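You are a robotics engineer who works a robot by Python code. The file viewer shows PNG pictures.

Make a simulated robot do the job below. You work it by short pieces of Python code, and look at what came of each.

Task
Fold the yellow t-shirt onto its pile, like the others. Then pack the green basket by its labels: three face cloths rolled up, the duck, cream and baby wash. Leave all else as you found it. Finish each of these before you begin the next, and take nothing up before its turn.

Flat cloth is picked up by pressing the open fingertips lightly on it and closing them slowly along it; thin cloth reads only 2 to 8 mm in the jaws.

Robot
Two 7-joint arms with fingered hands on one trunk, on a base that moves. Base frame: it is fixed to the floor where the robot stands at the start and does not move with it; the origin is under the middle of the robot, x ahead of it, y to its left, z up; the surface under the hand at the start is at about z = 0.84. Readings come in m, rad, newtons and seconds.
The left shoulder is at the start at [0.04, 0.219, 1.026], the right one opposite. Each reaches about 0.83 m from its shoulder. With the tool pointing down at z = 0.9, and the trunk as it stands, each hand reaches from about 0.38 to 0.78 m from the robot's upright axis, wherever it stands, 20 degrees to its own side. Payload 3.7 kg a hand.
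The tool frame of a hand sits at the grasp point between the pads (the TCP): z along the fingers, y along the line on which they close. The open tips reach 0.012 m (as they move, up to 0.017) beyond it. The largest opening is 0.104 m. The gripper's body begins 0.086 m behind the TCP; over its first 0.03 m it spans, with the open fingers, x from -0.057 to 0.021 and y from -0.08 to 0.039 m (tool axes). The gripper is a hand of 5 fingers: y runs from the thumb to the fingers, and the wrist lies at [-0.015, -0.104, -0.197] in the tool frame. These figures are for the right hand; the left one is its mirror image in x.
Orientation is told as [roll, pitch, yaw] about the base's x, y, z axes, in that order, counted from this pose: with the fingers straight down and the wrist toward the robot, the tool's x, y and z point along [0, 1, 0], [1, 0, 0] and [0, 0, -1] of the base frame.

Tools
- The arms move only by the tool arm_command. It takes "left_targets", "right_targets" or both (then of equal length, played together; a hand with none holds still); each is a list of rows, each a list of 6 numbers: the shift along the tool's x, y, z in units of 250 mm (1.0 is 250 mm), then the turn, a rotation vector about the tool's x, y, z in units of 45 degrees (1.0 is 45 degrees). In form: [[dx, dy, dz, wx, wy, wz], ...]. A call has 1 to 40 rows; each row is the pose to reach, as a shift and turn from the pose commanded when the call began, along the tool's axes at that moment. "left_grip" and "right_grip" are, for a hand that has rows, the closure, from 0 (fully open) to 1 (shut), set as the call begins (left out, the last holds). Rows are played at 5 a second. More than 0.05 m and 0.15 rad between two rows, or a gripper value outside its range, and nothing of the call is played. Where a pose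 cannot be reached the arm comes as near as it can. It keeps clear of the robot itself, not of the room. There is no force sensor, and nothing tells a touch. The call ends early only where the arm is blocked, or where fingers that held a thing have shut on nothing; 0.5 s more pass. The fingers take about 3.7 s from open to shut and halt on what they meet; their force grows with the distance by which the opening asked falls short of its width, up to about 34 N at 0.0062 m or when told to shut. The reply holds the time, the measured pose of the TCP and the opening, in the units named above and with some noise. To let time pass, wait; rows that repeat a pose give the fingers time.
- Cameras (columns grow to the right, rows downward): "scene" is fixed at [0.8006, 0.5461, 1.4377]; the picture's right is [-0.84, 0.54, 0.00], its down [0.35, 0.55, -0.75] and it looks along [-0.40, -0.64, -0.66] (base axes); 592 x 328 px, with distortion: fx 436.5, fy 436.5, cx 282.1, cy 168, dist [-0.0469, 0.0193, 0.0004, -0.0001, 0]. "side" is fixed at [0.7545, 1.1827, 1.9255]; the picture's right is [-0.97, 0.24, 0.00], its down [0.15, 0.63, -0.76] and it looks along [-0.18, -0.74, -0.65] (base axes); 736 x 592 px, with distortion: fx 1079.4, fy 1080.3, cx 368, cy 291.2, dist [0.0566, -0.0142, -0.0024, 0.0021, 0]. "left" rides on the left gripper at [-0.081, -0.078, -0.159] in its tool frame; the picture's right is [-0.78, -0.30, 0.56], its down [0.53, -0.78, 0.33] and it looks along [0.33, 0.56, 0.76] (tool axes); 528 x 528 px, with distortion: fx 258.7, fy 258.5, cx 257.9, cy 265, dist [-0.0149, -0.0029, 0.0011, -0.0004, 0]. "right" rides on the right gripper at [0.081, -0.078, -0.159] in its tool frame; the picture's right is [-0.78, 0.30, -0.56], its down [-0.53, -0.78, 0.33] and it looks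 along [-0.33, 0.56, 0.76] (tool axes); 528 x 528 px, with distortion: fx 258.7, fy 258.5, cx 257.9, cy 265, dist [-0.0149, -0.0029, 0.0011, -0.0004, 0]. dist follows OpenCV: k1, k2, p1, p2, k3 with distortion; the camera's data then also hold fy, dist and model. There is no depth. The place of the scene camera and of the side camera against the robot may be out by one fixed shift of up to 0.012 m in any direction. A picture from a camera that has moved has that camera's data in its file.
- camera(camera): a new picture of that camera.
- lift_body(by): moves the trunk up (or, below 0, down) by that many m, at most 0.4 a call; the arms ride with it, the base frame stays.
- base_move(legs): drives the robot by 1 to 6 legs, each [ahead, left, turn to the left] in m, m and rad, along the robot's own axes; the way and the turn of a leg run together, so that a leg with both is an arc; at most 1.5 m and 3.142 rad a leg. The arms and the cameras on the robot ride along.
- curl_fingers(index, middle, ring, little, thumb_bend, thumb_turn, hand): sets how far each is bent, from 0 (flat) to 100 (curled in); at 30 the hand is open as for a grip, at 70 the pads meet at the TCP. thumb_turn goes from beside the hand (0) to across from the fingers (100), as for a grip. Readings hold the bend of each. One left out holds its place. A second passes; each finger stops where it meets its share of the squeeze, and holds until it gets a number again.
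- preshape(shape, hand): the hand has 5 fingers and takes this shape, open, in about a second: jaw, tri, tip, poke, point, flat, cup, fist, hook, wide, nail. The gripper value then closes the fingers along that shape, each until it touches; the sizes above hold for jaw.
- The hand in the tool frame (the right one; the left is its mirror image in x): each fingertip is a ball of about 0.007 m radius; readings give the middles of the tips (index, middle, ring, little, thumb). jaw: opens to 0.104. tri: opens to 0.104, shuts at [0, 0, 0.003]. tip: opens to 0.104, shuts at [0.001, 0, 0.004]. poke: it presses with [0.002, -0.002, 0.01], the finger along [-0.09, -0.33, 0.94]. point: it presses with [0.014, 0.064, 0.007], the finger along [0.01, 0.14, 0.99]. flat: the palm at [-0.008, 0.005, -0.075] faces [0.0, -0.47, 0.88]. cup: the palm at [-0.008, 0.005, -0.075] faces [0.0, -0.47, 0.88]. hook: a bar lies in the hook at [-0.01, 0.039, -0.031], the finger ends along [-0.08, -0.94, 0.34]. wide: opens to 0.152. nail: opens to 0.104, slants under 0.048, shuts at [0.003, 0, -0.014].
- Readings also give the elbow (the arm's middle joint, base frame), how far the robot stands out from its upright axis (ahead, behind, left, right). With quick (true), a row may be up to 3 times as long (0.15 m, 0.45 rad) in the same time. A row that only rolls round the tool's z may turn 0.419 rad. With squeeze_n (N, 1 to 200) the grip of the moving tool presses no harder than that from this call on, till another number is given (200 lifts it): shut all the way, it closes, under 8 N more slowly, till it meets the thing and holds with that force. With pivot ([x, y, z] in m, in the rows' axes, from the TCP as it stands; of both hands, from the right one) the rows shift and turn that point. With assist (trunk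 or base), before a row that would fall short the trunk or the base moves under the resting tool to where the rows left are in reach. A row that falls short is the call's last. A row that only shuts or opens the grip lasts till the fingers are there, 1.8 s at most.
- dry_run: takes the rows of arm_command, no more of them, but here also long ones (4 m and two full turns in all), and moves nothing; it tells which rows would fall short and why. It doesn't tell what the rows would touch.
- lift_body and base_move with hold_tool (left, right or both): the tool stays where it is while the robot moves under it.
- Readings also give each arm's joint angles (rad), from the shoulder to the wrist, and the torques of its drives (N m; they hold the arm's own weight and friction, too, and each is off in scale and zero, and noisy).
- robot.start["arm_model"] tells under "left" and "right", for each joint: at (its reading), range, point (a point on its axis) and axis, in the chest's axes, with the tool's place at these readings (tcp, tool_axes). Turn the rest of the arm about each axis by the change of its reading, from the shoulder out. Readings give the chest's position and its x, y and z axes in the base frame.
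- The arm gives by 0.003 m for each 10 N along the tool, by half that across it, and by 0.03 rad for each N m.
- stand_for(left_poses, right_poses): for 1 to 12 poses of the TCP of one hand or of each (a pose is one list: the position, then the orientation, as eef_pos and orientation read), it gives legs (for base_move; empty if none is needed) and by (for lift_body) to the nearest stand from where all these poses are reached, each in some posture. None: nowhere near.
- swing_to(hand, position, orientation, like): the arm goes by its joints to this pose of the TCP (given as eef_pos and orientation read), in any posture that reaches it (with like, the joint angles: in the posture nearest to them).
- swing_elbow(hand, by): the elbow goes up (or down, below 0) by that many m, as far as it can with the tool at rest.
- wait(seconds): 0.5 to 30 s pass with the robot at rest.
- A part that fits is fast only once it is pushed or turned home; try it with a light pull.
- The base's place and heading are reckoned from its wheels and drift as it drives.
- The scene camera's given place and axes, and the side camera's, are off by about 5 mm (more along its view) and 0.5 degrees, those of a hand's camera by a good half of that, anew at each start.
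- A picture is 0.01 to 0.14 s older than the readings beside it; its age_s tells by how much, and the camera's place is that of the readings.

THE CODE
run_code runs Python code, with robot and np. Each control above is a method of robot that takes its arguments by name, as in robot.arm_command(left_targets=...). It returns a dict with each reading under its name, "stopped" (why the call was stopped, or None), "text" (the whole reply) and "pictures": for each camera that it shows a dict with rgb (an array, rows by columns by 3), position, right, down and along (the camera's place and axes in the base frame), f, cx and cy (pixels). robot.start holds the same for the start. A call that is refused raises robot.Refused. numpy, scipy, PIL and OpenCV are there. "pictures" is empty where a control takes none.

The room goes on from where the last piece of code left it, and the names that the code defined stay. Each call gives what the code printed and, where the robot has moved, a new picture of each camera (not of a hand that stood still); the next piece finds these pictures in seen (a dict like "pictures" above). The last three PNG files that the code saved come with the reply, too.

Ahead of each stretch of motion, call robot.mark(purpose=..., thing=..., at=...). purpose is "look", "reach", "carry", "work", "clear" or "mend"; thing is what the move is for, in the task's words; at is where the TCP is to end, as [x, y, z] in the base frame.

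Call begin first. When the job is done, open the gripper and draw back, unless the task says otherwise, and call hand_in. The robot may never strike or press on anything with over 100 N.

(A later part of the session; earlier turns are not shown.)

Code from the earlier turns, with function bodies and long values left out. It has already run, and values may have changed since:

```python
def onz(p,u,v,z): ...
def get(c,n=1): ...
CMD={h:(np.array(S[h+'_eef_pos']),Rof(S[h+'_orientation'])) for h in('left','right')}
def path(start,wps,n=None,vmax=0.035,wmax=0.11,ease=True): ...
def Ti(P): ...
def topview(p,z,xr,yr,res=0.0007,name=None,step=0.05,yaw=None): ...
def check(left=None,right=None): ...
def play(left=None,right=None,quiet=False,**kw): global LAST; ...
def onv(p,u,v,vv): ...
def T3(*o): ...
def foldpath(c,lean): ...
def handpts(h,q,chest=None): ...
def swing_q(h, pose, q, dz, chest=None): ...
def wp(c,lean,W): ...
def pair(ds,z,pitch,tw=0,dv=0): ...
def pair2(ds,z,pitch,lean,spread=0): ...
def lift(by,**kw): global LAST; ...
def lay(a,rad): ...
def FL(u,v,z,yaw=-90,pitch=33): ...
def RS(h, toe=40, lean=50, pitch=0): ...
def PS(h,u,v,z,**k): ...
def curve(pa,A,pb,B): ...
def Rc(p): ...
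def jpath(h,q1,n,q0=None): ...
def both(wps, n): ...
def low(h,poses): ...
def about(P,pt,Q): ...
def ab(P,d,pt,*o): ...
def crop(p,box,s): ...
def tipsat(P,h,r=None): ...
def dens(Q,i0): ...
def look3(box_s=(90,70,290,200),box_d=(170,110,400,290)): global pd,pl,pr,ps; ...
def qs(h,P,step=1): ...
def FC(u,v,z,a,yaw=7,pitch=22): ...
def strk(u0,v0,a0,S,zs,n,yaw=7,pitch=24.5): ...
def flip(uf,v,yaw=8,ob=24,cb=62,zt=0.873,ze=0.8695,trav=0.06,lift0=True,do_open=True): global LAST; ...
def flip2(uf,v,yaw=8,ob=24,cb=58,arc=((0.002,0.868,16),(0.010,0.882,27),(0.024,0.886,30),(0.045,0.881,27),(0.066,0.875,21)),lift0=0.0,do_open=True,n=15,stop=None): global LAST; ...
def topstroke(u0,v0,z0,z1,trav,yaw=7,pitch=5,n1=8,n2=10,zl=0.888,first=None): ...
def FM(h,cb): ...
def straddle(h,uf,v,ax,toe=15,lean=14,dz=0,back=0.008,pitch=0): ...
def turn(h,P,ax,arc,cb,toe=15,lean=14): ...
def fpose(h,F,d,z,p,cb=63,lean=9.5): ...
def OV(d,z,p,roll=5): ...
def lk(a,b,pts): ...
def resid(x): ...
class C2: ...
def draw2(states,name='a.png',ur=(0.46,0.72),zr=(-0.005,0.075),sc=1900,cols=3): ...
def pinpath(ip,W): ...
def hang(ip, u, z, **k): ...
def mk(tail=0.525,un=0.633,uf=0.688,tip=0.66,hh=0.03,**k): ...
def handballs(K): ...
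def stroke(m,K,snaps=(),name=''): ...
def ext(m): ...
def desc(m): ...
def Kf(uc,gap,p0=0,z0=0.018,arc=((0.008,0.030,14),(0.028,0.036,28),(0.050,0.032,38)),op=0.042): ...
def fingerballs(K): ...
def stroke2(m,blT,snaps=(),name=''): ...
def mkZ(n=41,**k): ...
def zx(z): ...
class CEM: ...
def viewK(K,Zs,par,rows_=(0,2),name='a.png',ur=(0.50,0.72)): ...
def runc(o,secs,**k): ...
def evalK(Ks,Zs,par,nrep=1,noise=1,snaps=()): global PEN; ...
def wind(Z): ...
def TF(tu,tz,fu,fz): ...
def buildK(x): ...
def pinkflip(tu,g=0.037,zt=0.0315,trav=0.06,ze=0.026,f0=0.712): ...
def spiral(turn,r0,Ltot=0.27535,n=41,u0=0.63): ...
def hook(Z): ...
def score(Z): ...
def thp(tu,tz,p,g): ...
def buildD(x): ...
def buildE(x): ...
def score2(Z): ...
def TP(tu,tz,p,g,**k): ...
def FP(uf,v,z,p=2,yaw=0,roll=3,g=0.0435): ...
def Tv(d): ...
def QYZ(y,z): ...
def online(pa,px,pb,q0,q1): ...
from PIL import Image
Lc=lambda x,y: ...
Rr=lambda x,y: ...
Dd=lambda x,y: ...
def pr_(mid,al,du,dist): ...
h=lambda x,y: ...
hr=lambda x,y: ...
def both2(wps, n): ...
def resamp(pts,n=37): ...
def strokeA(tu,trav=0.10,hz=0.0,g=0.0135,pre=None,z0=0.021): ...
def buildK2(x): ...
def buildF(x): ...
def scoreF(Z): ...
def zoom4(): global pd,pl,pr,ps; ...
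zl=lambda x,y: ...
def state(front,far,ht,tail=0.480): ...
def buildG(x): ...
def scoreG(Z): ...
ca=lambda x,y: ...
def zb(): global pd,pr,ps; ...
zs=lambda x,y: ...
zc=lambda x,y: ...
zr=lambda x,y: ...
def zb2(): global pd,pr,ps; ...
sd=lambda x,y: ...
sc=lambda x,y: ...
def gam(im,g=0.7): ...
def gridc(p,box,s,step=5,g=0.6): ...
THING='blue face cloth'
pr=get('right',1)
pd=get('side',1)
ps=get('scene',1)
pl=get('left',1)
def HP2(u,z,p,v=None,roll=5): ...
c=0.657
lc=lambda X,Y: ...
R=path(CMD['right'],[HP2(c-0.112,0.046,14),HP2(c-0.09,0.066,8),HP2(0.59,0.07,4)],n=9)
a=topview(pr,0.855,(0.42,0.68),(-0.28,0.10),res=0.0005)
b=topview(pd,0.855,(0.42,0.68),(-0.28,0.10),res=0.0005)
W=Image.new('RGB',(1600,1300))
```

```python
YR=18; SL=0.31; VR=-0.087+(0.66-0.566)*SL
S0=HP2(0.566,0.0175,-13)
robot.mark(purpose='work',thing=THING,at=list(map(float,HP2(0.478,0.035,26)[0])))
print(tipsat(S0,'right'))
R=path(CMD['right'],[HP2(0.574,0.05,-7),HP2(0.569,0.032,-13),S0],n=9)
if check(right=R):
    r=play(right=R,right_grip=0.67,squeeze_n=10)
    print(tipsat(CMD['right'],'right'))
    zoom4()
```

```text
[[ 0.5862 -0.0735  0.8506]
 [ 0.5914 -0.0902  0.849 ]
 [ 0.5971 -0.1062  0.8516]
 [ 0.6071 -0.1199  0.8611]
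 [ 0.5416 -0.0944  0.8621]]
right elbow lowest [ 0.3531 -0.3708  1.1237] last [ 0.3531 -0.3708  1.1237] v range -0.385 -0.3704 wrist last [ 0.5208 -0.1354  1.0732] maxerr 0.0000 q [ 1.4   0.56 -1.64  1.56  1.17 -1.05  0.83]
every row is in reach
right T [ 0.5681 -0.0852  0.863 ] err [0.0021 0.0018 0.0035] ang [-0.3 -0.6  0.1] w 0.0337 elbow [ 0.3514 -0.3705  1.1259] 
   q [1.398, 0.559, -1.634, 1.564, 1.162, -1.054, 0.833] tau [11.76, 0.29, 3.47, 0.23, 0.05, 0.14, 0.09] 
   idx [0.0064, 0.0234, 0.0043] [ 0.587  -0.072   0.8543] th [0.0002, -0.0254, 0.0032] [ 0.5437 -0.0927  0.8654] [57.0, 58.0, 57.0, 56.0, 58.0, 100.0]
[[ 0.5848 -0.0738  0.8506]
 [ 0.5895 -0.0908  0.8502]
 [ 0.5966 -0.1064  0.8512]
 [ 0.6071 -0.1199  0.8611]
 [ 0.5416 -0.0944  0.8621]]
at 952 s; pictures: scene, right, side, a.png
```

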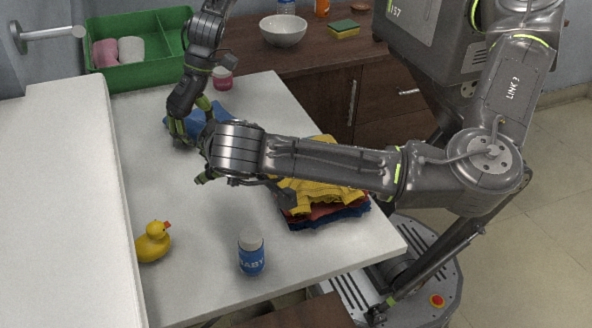

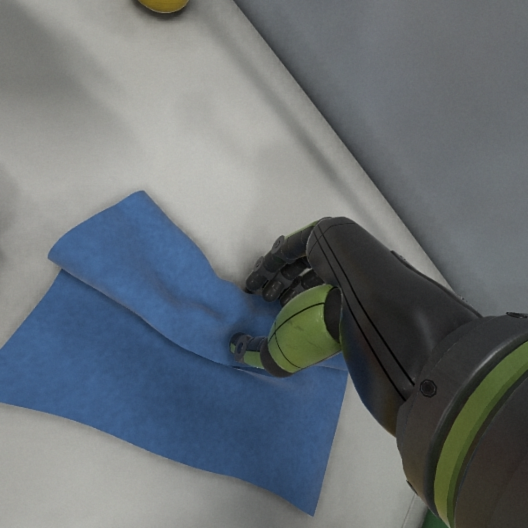

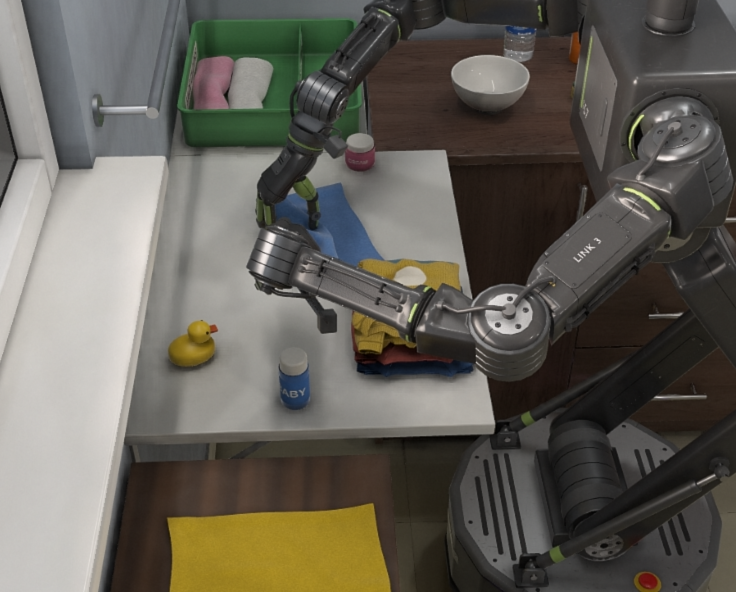

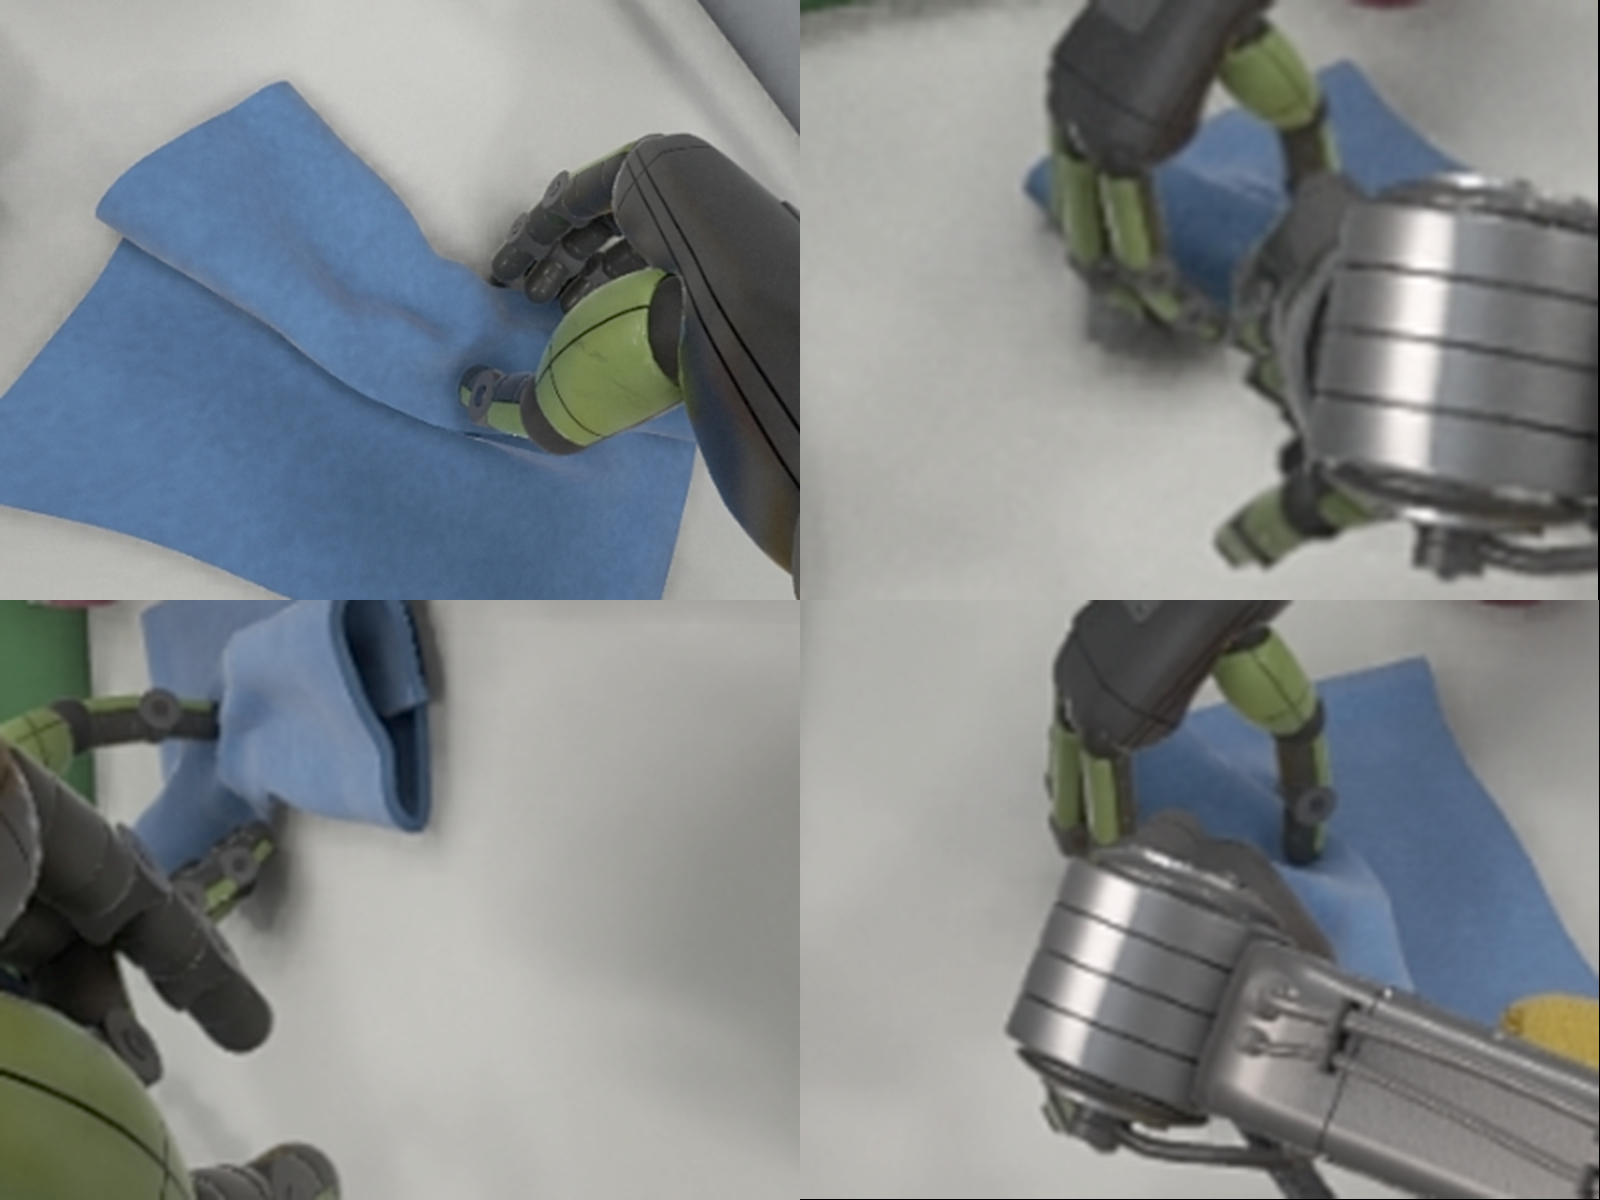

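```python
c=0.566
R=path(CMD['right'],[HP2(0.565,0.0165,-18),HP2(c,0.0155,-25)],n=4,ease=False); R+=[R[-1]]*4
r=play(right=R,right_grip=1,squeeze_n=10)
print(tipsat(CMD['right'],'right'))
zoom4()
```

```text
right T [ 0.5666 -0.0856  0.8584] err [0.0006 0.0014 0.0009] ang [-0.1 -0.2 -0. ] w 0.0 elbow [ 0.368  -0.3357  1.1301] 
   q [1.431, 0.44, -1.648, 1.333, 1.408, -1.194, 0.661] tau [14.13, 1.06, 4.63, 0.39, -0.02, 0.29, 0.09] 
   idx [0.0067, 0.0032, 0.0043] [ 0.5657 -0.0785  0.8537] th [0.0003, -0.0155, 0.0035] [ 0.5517 -0.0898  0.8618] [70.0, 71.0, 72.0, 72.0, 66.0, 100.0]
[[ 0.5651 -0.0799  0.8528]
 [ 0.5708 -0.0974  0.8529]
 [ 0.5735 -0.1128  0.8547]
 [ 0.5845 -0.1273  0.865 ]
 [ 0.5511 -0.0912  0.8609]]
at 954 s; pictures: scene, right, side, a.png
```

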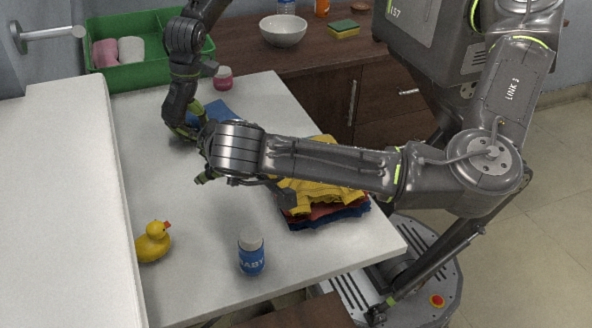

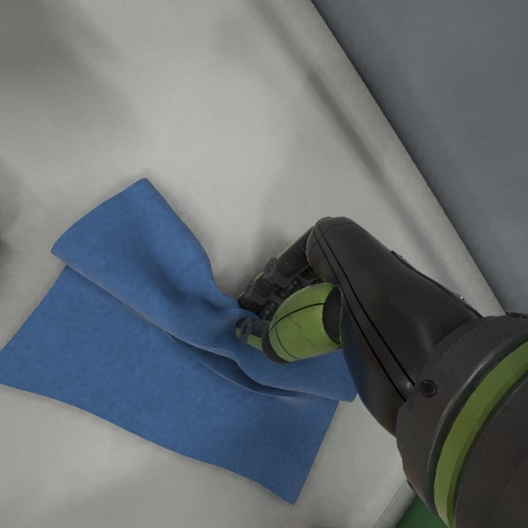

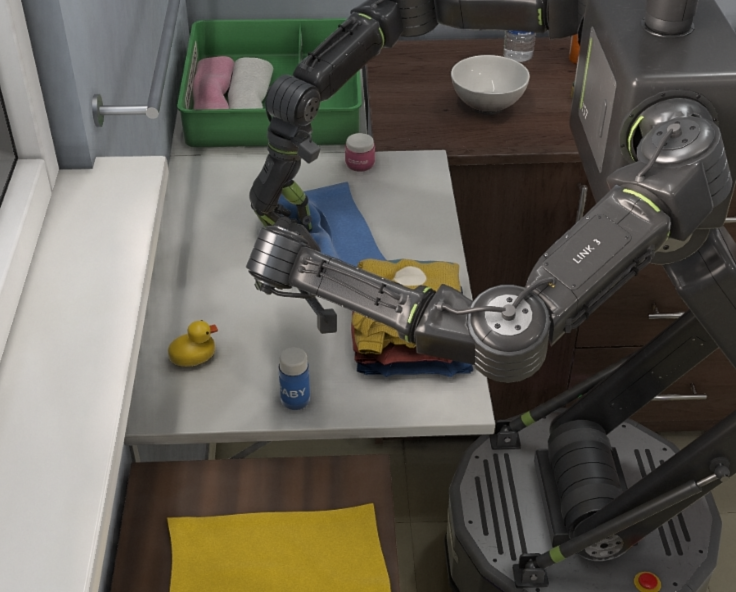

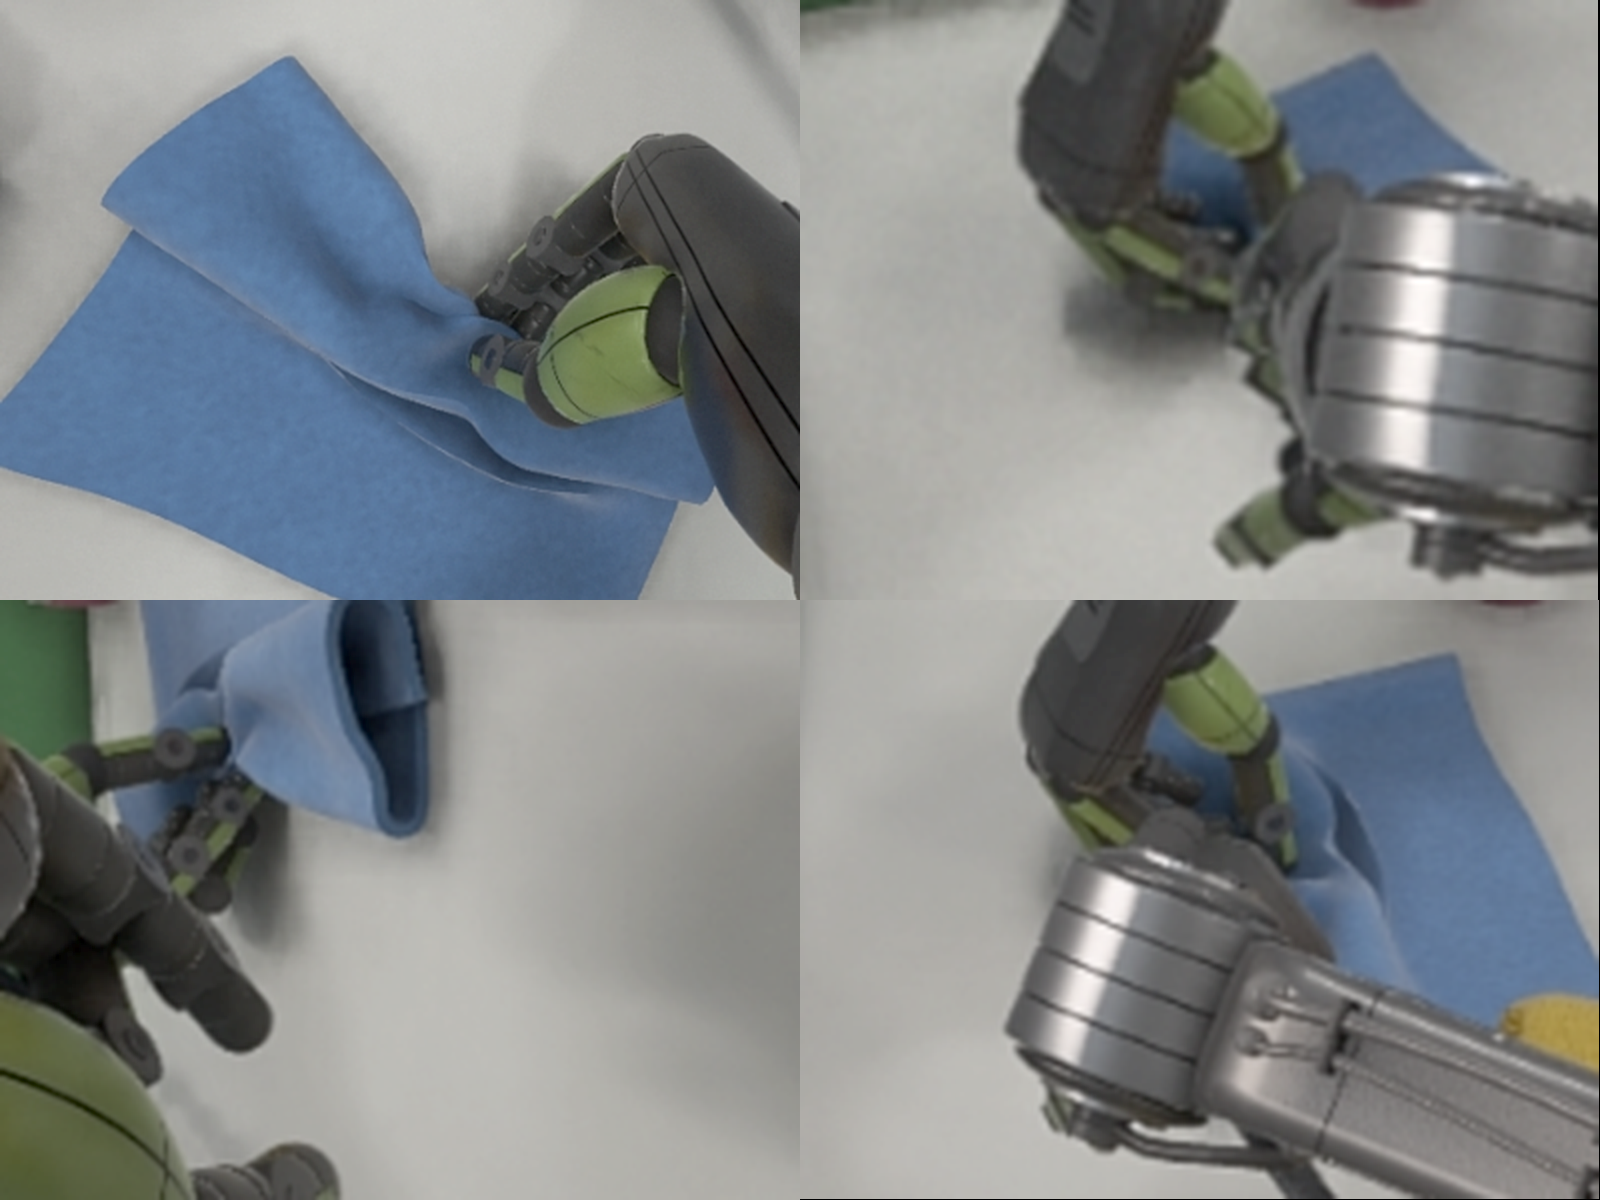

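```python
R=path(CMD['right'],[HP2(c-0.001,0.030,-16),HP2(c-0.017,0.045,-4),HP2(c-0.043,0.05,10),HP2(c-0.068,0.044,20),HP2(c-0.086,0.038,26)],n=14)
print(tipsat(R[-1],'right'),Ti(R[-1][0]+R[-1][1]@[0.081,-0.078,-0.159]))
if check(right=R):
    r=play(right=R,squeeze_n=10)
    zoom4()
    gam(crop(pl,(220,130,340,260),7)).save('b.png')
```

```text
[[ 0.4821 -0.1056  0.8781]
 [ 0.4878 -0.1232  0.8782]
 [ 0.4898 -0.1387  0.8776]
 [ 0.4911 -0.1564  0.8887]
 [ 0.468  -0.1169  0.8701]] [ 0.3237 -0.0942  0.9945]
right elbow lowest [ 0.2409 -0.4748  1.0748] last [ 0.2409 -0.4748  1.0748] v range -0.4748 -0.3456 wrist last [ 0.3192 -0.1996  1.0095] maxerr 0.0000 q [ 1.04  0.99 -1.64  2.28 -0.12 -0.94  1.55]
every row is in reach
right T [ 0.48   -0.1126  0.8798] err [ 0.      0.001  -0.0002] ang [-0.1 -0.  -0. ] w 0.0 elbow [ 0.2372 -0.4736  1.0721] 
   q [1.016, 0.991, -1.613, 2.281, -0.119, -0.949, 1.534] tau [8.68, 4.05, 4.33, 2.6, -0.65, 0.27, -0.01] 
   idx [0.0063, 0.0066, 0.0046] [ 0.4853 -0.1039  0.8791] th [-0.0003, -0.011, 0.0032] [ 0.472  -0.1153  0.8721] [69.0, 70.0, 72.0, 72.0, 68.0, 100.0]
at 958 s; pictures: scene, right, side, a.png, b.png
```

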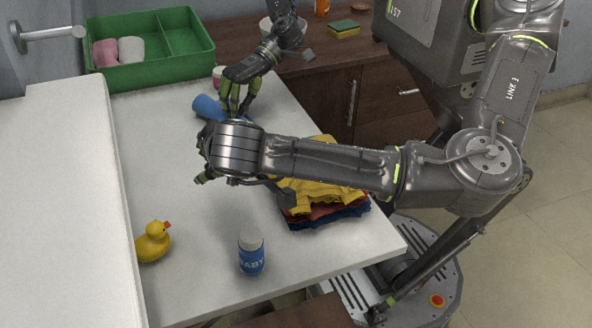

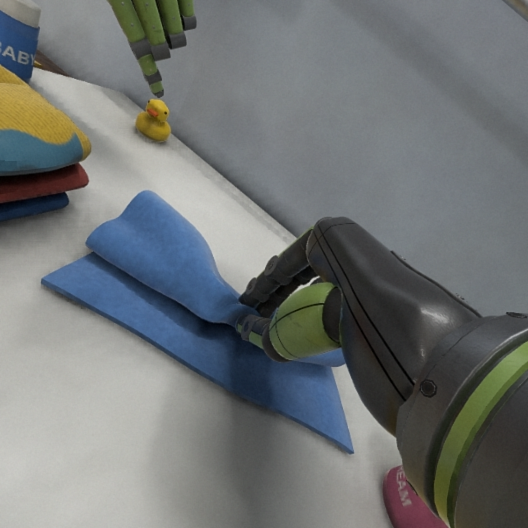

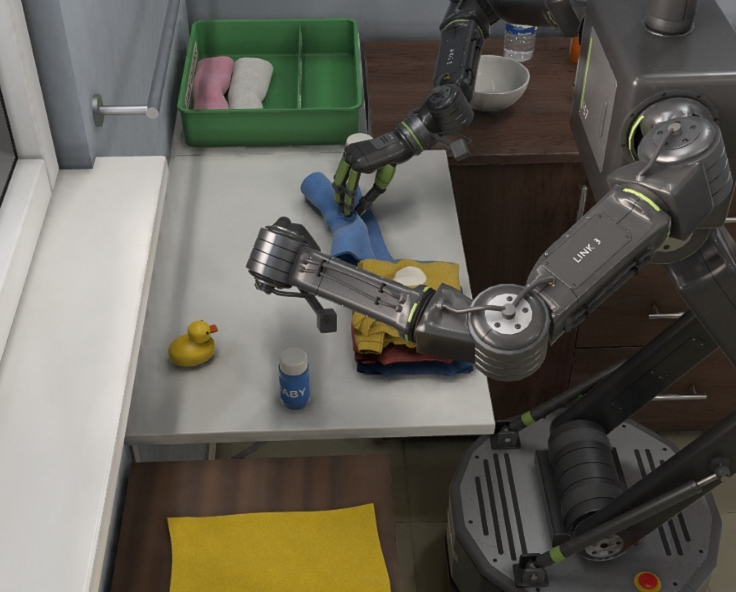

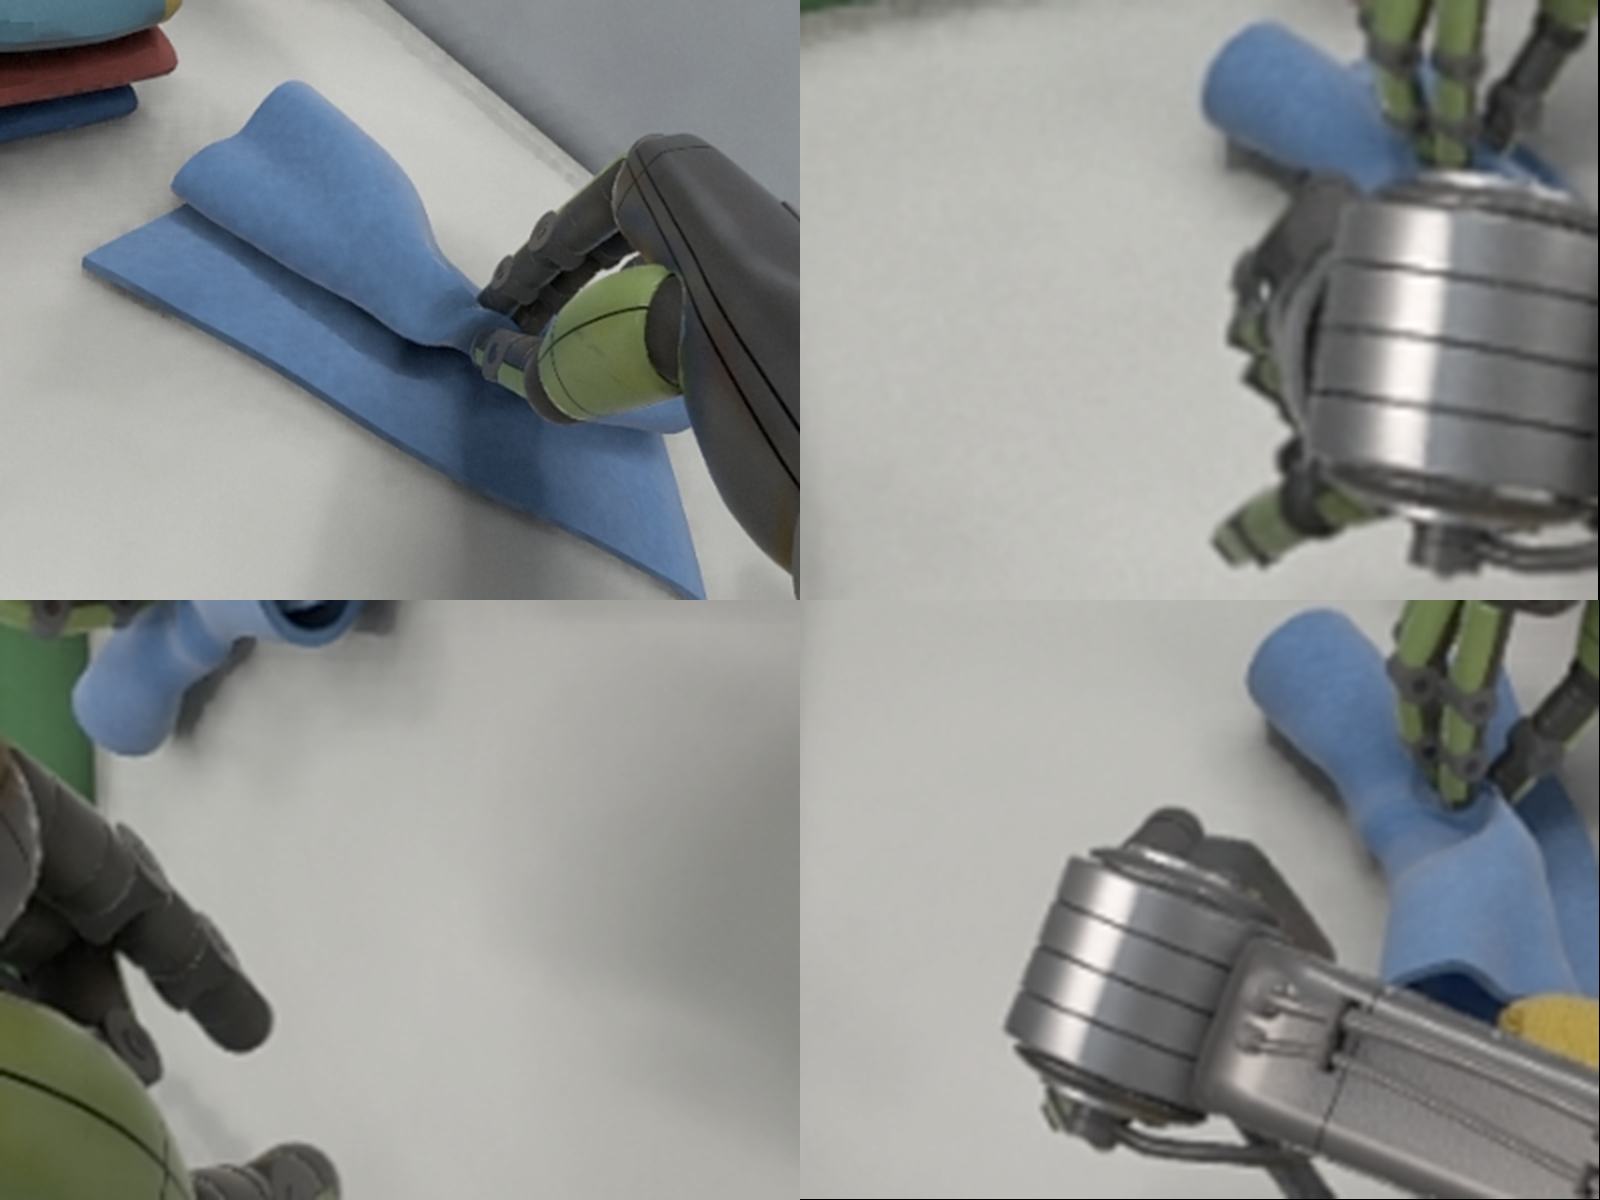

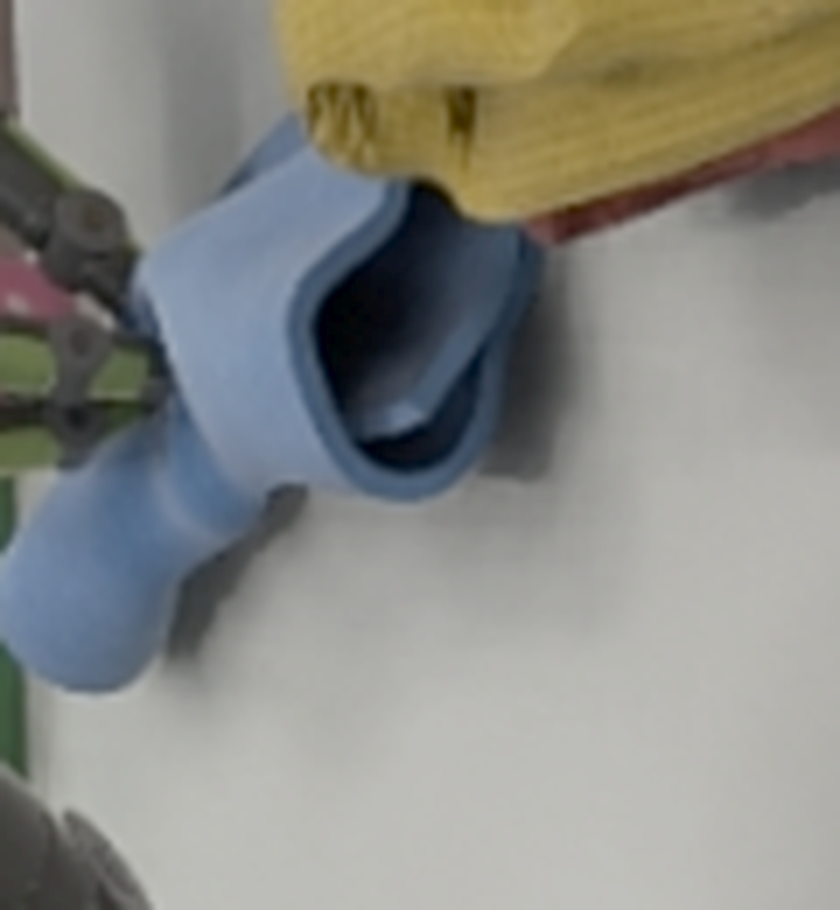

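```python
a=topview(pr,0.843,(0.36,0.62),(-0.30,0.08),res=0.0005); b=topview(pd,0.843,(0.36,0.62),(-0.30,0.08),res=0.0005)
W=Image.new('RGB',(a.width*2,a.height)); W.paste(a,(0,0)); W.paste(b,(a.width,0)); gam(W).save('t.png')
for px in [(41,281),(353,452),(190,365)]: print(Ti(onz(pr,*px,0.843)))
lb=lambda X,Y:(220+X/7,130+Y/7)
for n_,px in dict(back=(400,490),top=(300,320),edge=(420,420),bot=(525,260),dip=(395,200)).items(): print(n_,onv(pl,*lb(*px),0.012))
print('right end',T3((ps,192,104),(pd,301,188)),T3((ps,205,93),(pd,320,172)))
```

```text
[ 0.4135 -0.0016  0.843 ]
[ 0.4707 -0.2463  0.843 ]
[ 0.4362 -0.1026  0.843 ]
back [0.5156 0.012  0.8733]
top [0.4891 0.012  0.8906]
edge [0.5044 0.012  0.8695]
bot [0.4787 0.012  0.8501]
dip [0.4704 0.012  0.8738]
right end (array([ 0.5633, -0.1815,  0.8773]), [0.0028, 0.0028]) (array([ 0.5296, -0.1908,  0.8982]), [0.0007, 0.0007])
at 958 s; pictures: t.png
```

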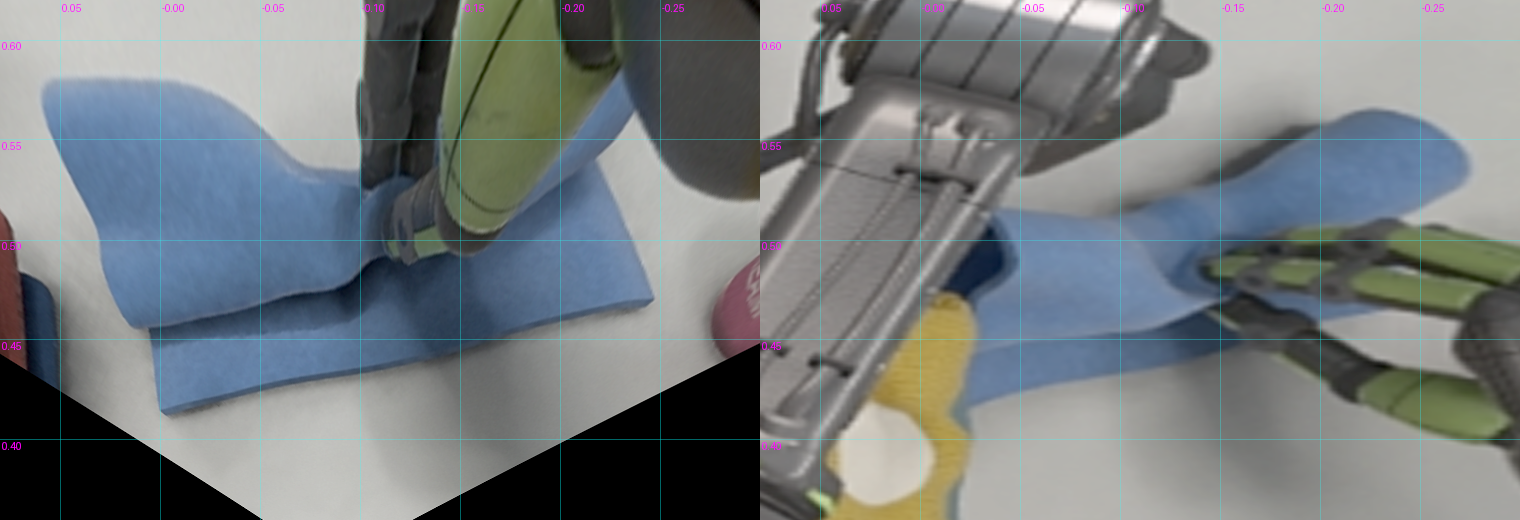

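```python
R0_=path(CMD['right'],[HP2(c-0.099,0.034,26)],n=4,ease=False)
R1=path(R0_[-1],[HP2(c-0.107,0.032,22),HP2(c-0.115,0.032,17)],n=6)
if check(right=R0_+R1):
    r=play(right=R0_,squeeze_n=10,quiet=True)
    r=play(right=R1,right_grip=0.68,squeeze_n=10)
    print(tipsat(CMD['right'],'right'))
    zoom4()
```

```text
right elbow lowest [ 0.2303 -0.4796  1.0701] last [ 0.2389 -0.4803  1.0864] v range -0.4806 -0.4761 wrist last [ 0.3116 -0.2017  1.03  ] maxerr 0.0000 q [ 1.09  1.02 -1.64  2.34  0.12 -1.    1.44]
every row is in reach
right T [ 0.4513 -0.1216  0.8738] err [ 0.0003  0.0011 -0.0002] ang [-0.   0.  -0.2] w 0.0348 elbow [ 0.2383 -0.4786  1.088 ] 
   q [1.094, 1.018, -1.653, 2.342, 0.113, -1.004, 1.45] tau [8.94, 2.7, 4.34, 2.7, -0.83, 0.34, 0.03] 
   idx [0.0062, 0.0231, 0.0044] [ 0.4714 -0.1082  0.8769] th [-0.0002, -0.0244, 0.0026] [ 0.4298 -0.1284  0.8642] [57.0, 57.0, 58.0, 57.0, 56.0, 100.0]
[[ 0.4711 -0.1092  0.8771]
 [ 0.4773 -0.1255  0.8763]
 [ 0.4818 -0.1405  0.879 ]
 [ 0.4856 -0.1575  0.8897]
 [ 0.4295 -0.1296  0.8644]]
at 961 s; pictures: scene, right, side, a.png
```

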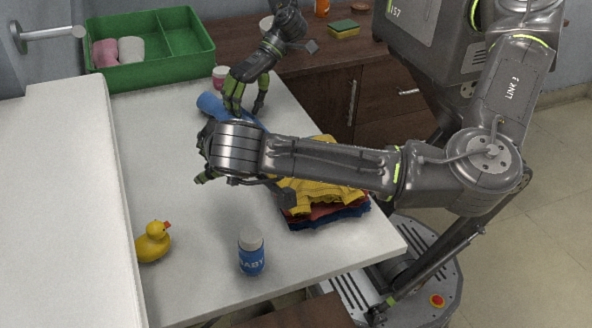

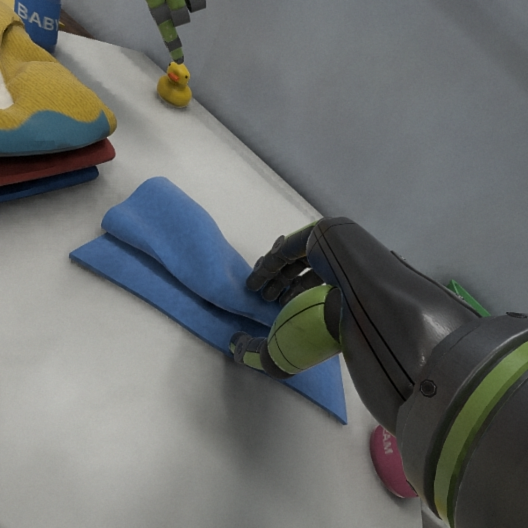

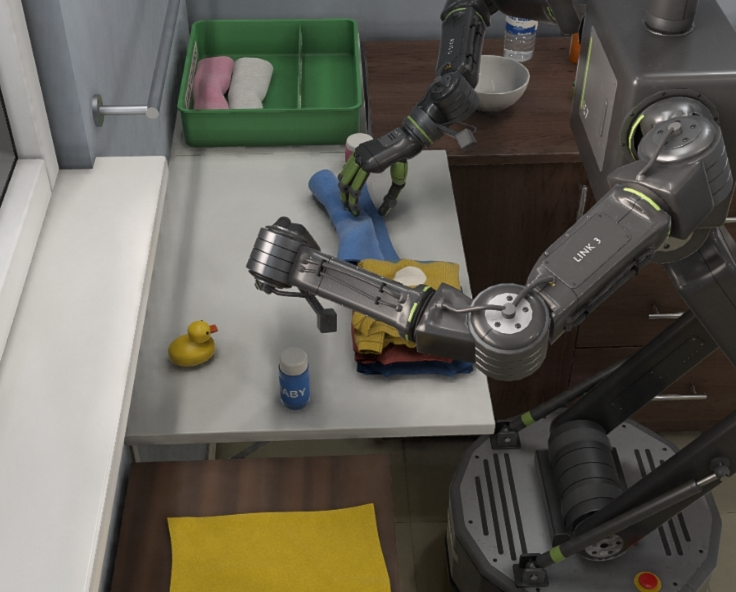

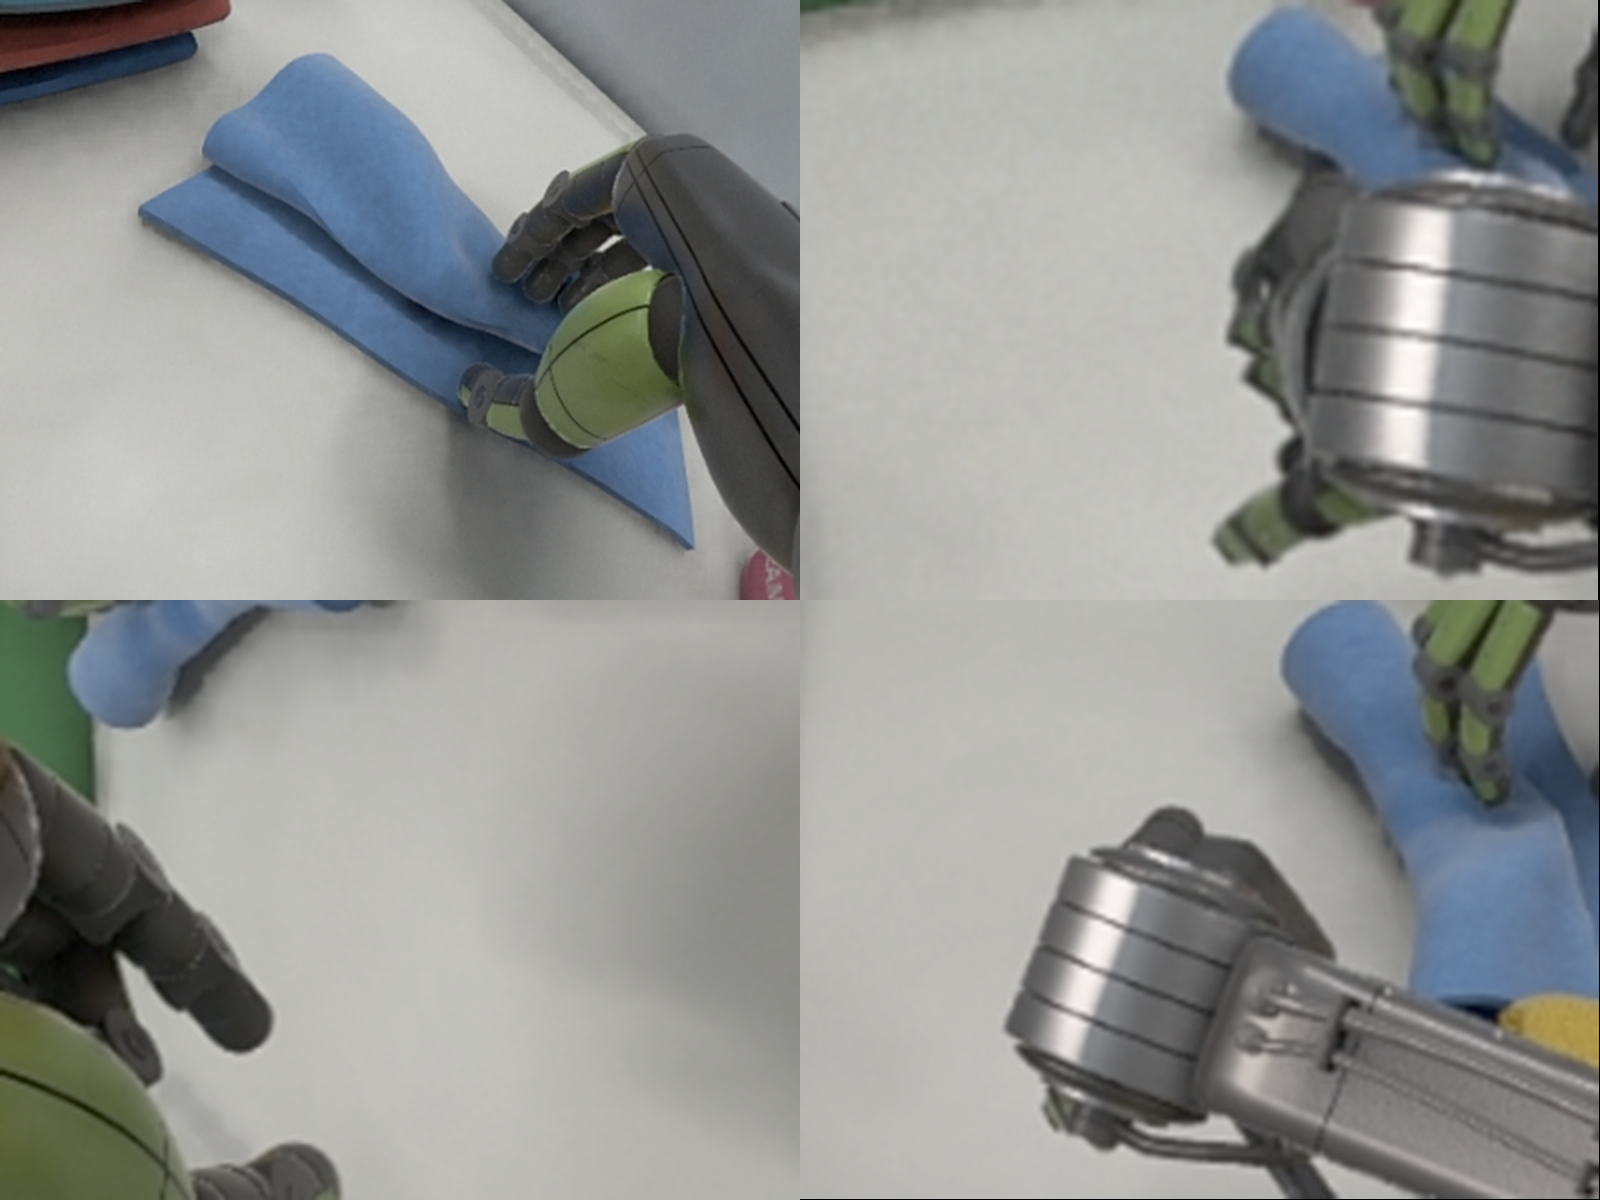

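```python
for px in [(69,256),(346,423),(170,318)]: print(Ti(onz(pr,*px,0.843)))
for px in [(102,229),(158,257),(200,297),(265,324)]: print('front',Ti(onz(pr,*px,0.853)))
print('right end',T3((ps,196,101),(pd,308,183)),T3((ps,208,91),(pd,326,169.5)))
a=topview(pr,0.843,(0.36,0.62),(-0.30,0.08),res=0.0005); b=topview(pd,0.86,(0.36,0.62),(-0.30,0.08),res=0.0005)
W=Image.new('RGB',(a.width*2,a.height)); W.paste(a,(0,0)); W.paste(b,(a.width,0)); gam(W).save('t.png')
gam(crop(pl,(220,110,340,240),7)).save('b.png')
```

```text
[ 0.4032 -0.0043  0.843 ]
[ 0.4565 -0.2481  0.843 ]
[ 0.4194 -0.0805  0.843 ]
front [ 4.294e-01 -8.000e-04  8.530e-01]
front [ 0.445  -0.0407  0.853 ]
front [ 0.4436 -0.0854  0.853 ]
front [ 0.4692 -0.1406  0.853 ]
right end (array([ 0.5513, -0.1971,  0.8748]), [0.0016, 0.0016]) (array([ 0.5196, -0.2044,  0.8938]), [0.0007, 0.0007])
at 961 s; pictures: t.png, b.png
```

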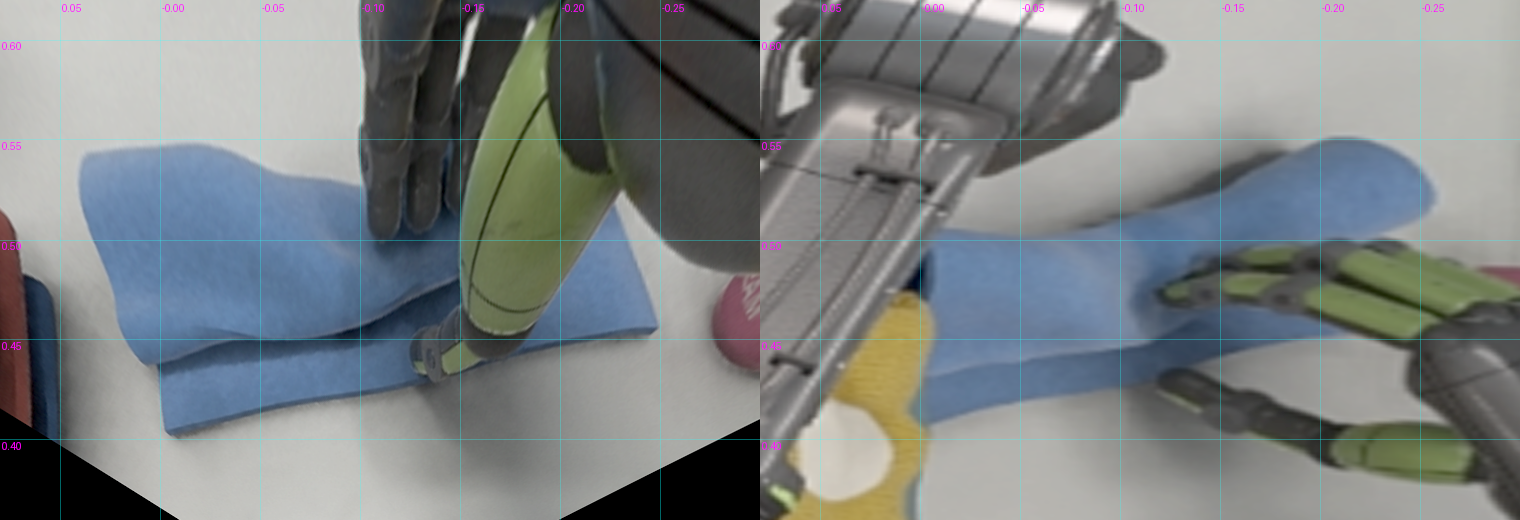

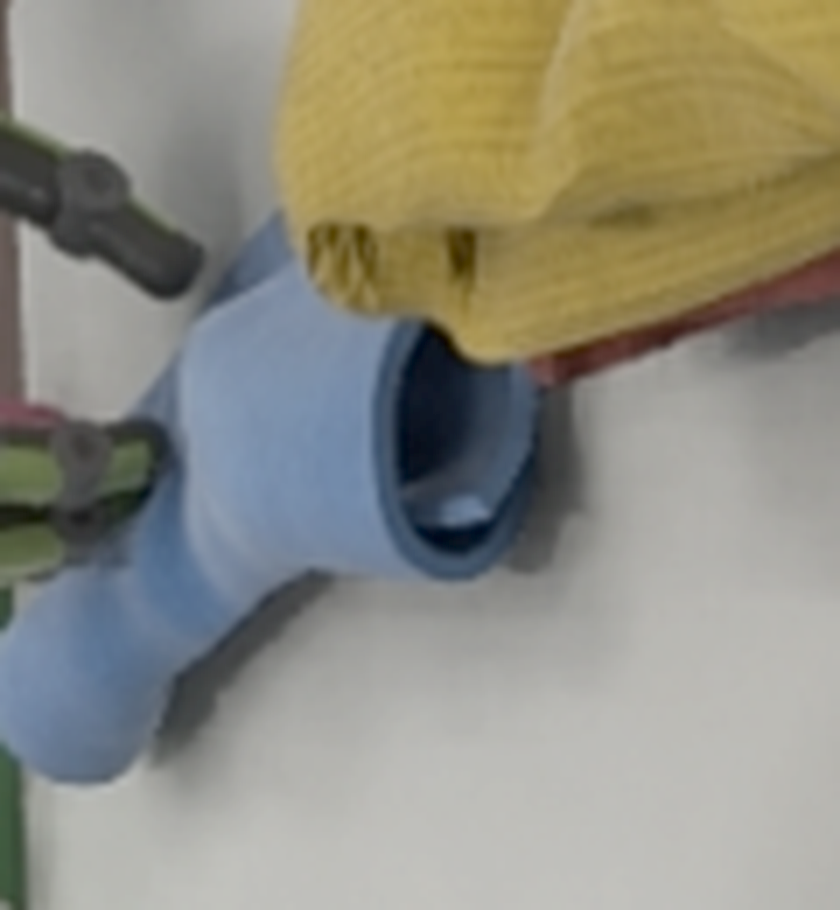

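```python
YR=16; SL=0.0; VR=-0.108
S0=HP2(0.496,0.0225,-25)
robot.mark(purpose='work',thing=THING,at=list(map(float,HP2(0.49,0.04,26)[0])))
print(tipsat(S0,'right'))
R=path(CMD['right'],[HP2(0.456,0.053,10,v=-0.12),HP2(0.485,0.06,-8,v=-0.112),HP2(0.502,0.042,-23),S0],n=14)
if check(right=R):
    r=play(right=R,right_grip=0.66,squeeze_n=10)
    print(tipsat(CMD['right'],'right'))
    def zoom5():
        global ps,pr,pl,pd
        ps=get('scene',3); pr=get('right',2); pl=get('left',2); pd=get('side',2)
        W=Image.new('RGB',(1600,1200))
        W.paste(crop(pr,(0,150,400,450),2),(0,0)); W.paste(crop(ps,(150,70,283,170),6),(800,0)); W.paste(crop(pl,(200,130,400,280),4),(0,600)); W.paste(crop(pd,(240,150,420,285),4.44),(800,600))
        gam(W,0.75).save('a.png')
    zoom5()
```

```text
[[ 0.5128 -0.0964  0.8513]
 [ 0.5177 -0.113   0.85  ]
 [ 0.5235 -0.1277  0.8523]
 [ 0.534  -0.1427  0.8613]
 [ 0.4737 -0.1144  0.8724]]
right elbow lowest [ 0.2476 -0.4775  1.0954] last [ 0.342  -0.39    1.1286] v range -0.4775 -0.39 wrist last [ 0.4931 -0.1422  1.0855] maxerr 0.0000 q [ 1.41  0.62 -1.63  1.7   1.31 -1.24  0.88]
every row is in reach
right T [ 0.5003 -0.106   0.8709] err [0.0043 0.002  0.0064] ang [-0.2 -0.9 -0.2] w 0.0355 elbow [ 0.342  -0.3897  1.1341] 
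   q [1.435, 0.628, -1.639, 1.71, 1.311, -1.237, 0.894] tau [6.74, -0.79, 0.83, 0.73, 0.97, -0.26, 0.02] 
   idx [0.0062, 0.0231, 0.0044] [ 0.5173 -0.0944  0.8579] th [-0.0002, -0.0244, 0.0026] [ 0.4778 -0.1123  0.8785] [57.0, 59.0, 57.0, 56.0, 56.0, 100.0]
[[ 0.5128 -0.0964  0.8513]
 [ 0.5171 -0.113   0.8514]
 [ 0.5235 -0.1277  0.8523]
 [ 0.5354 -0.142   0.8602]
 [ 0.4737 -0.1144  0.8724]]
at 964 s; pictures: scene, right, side, a.png
```

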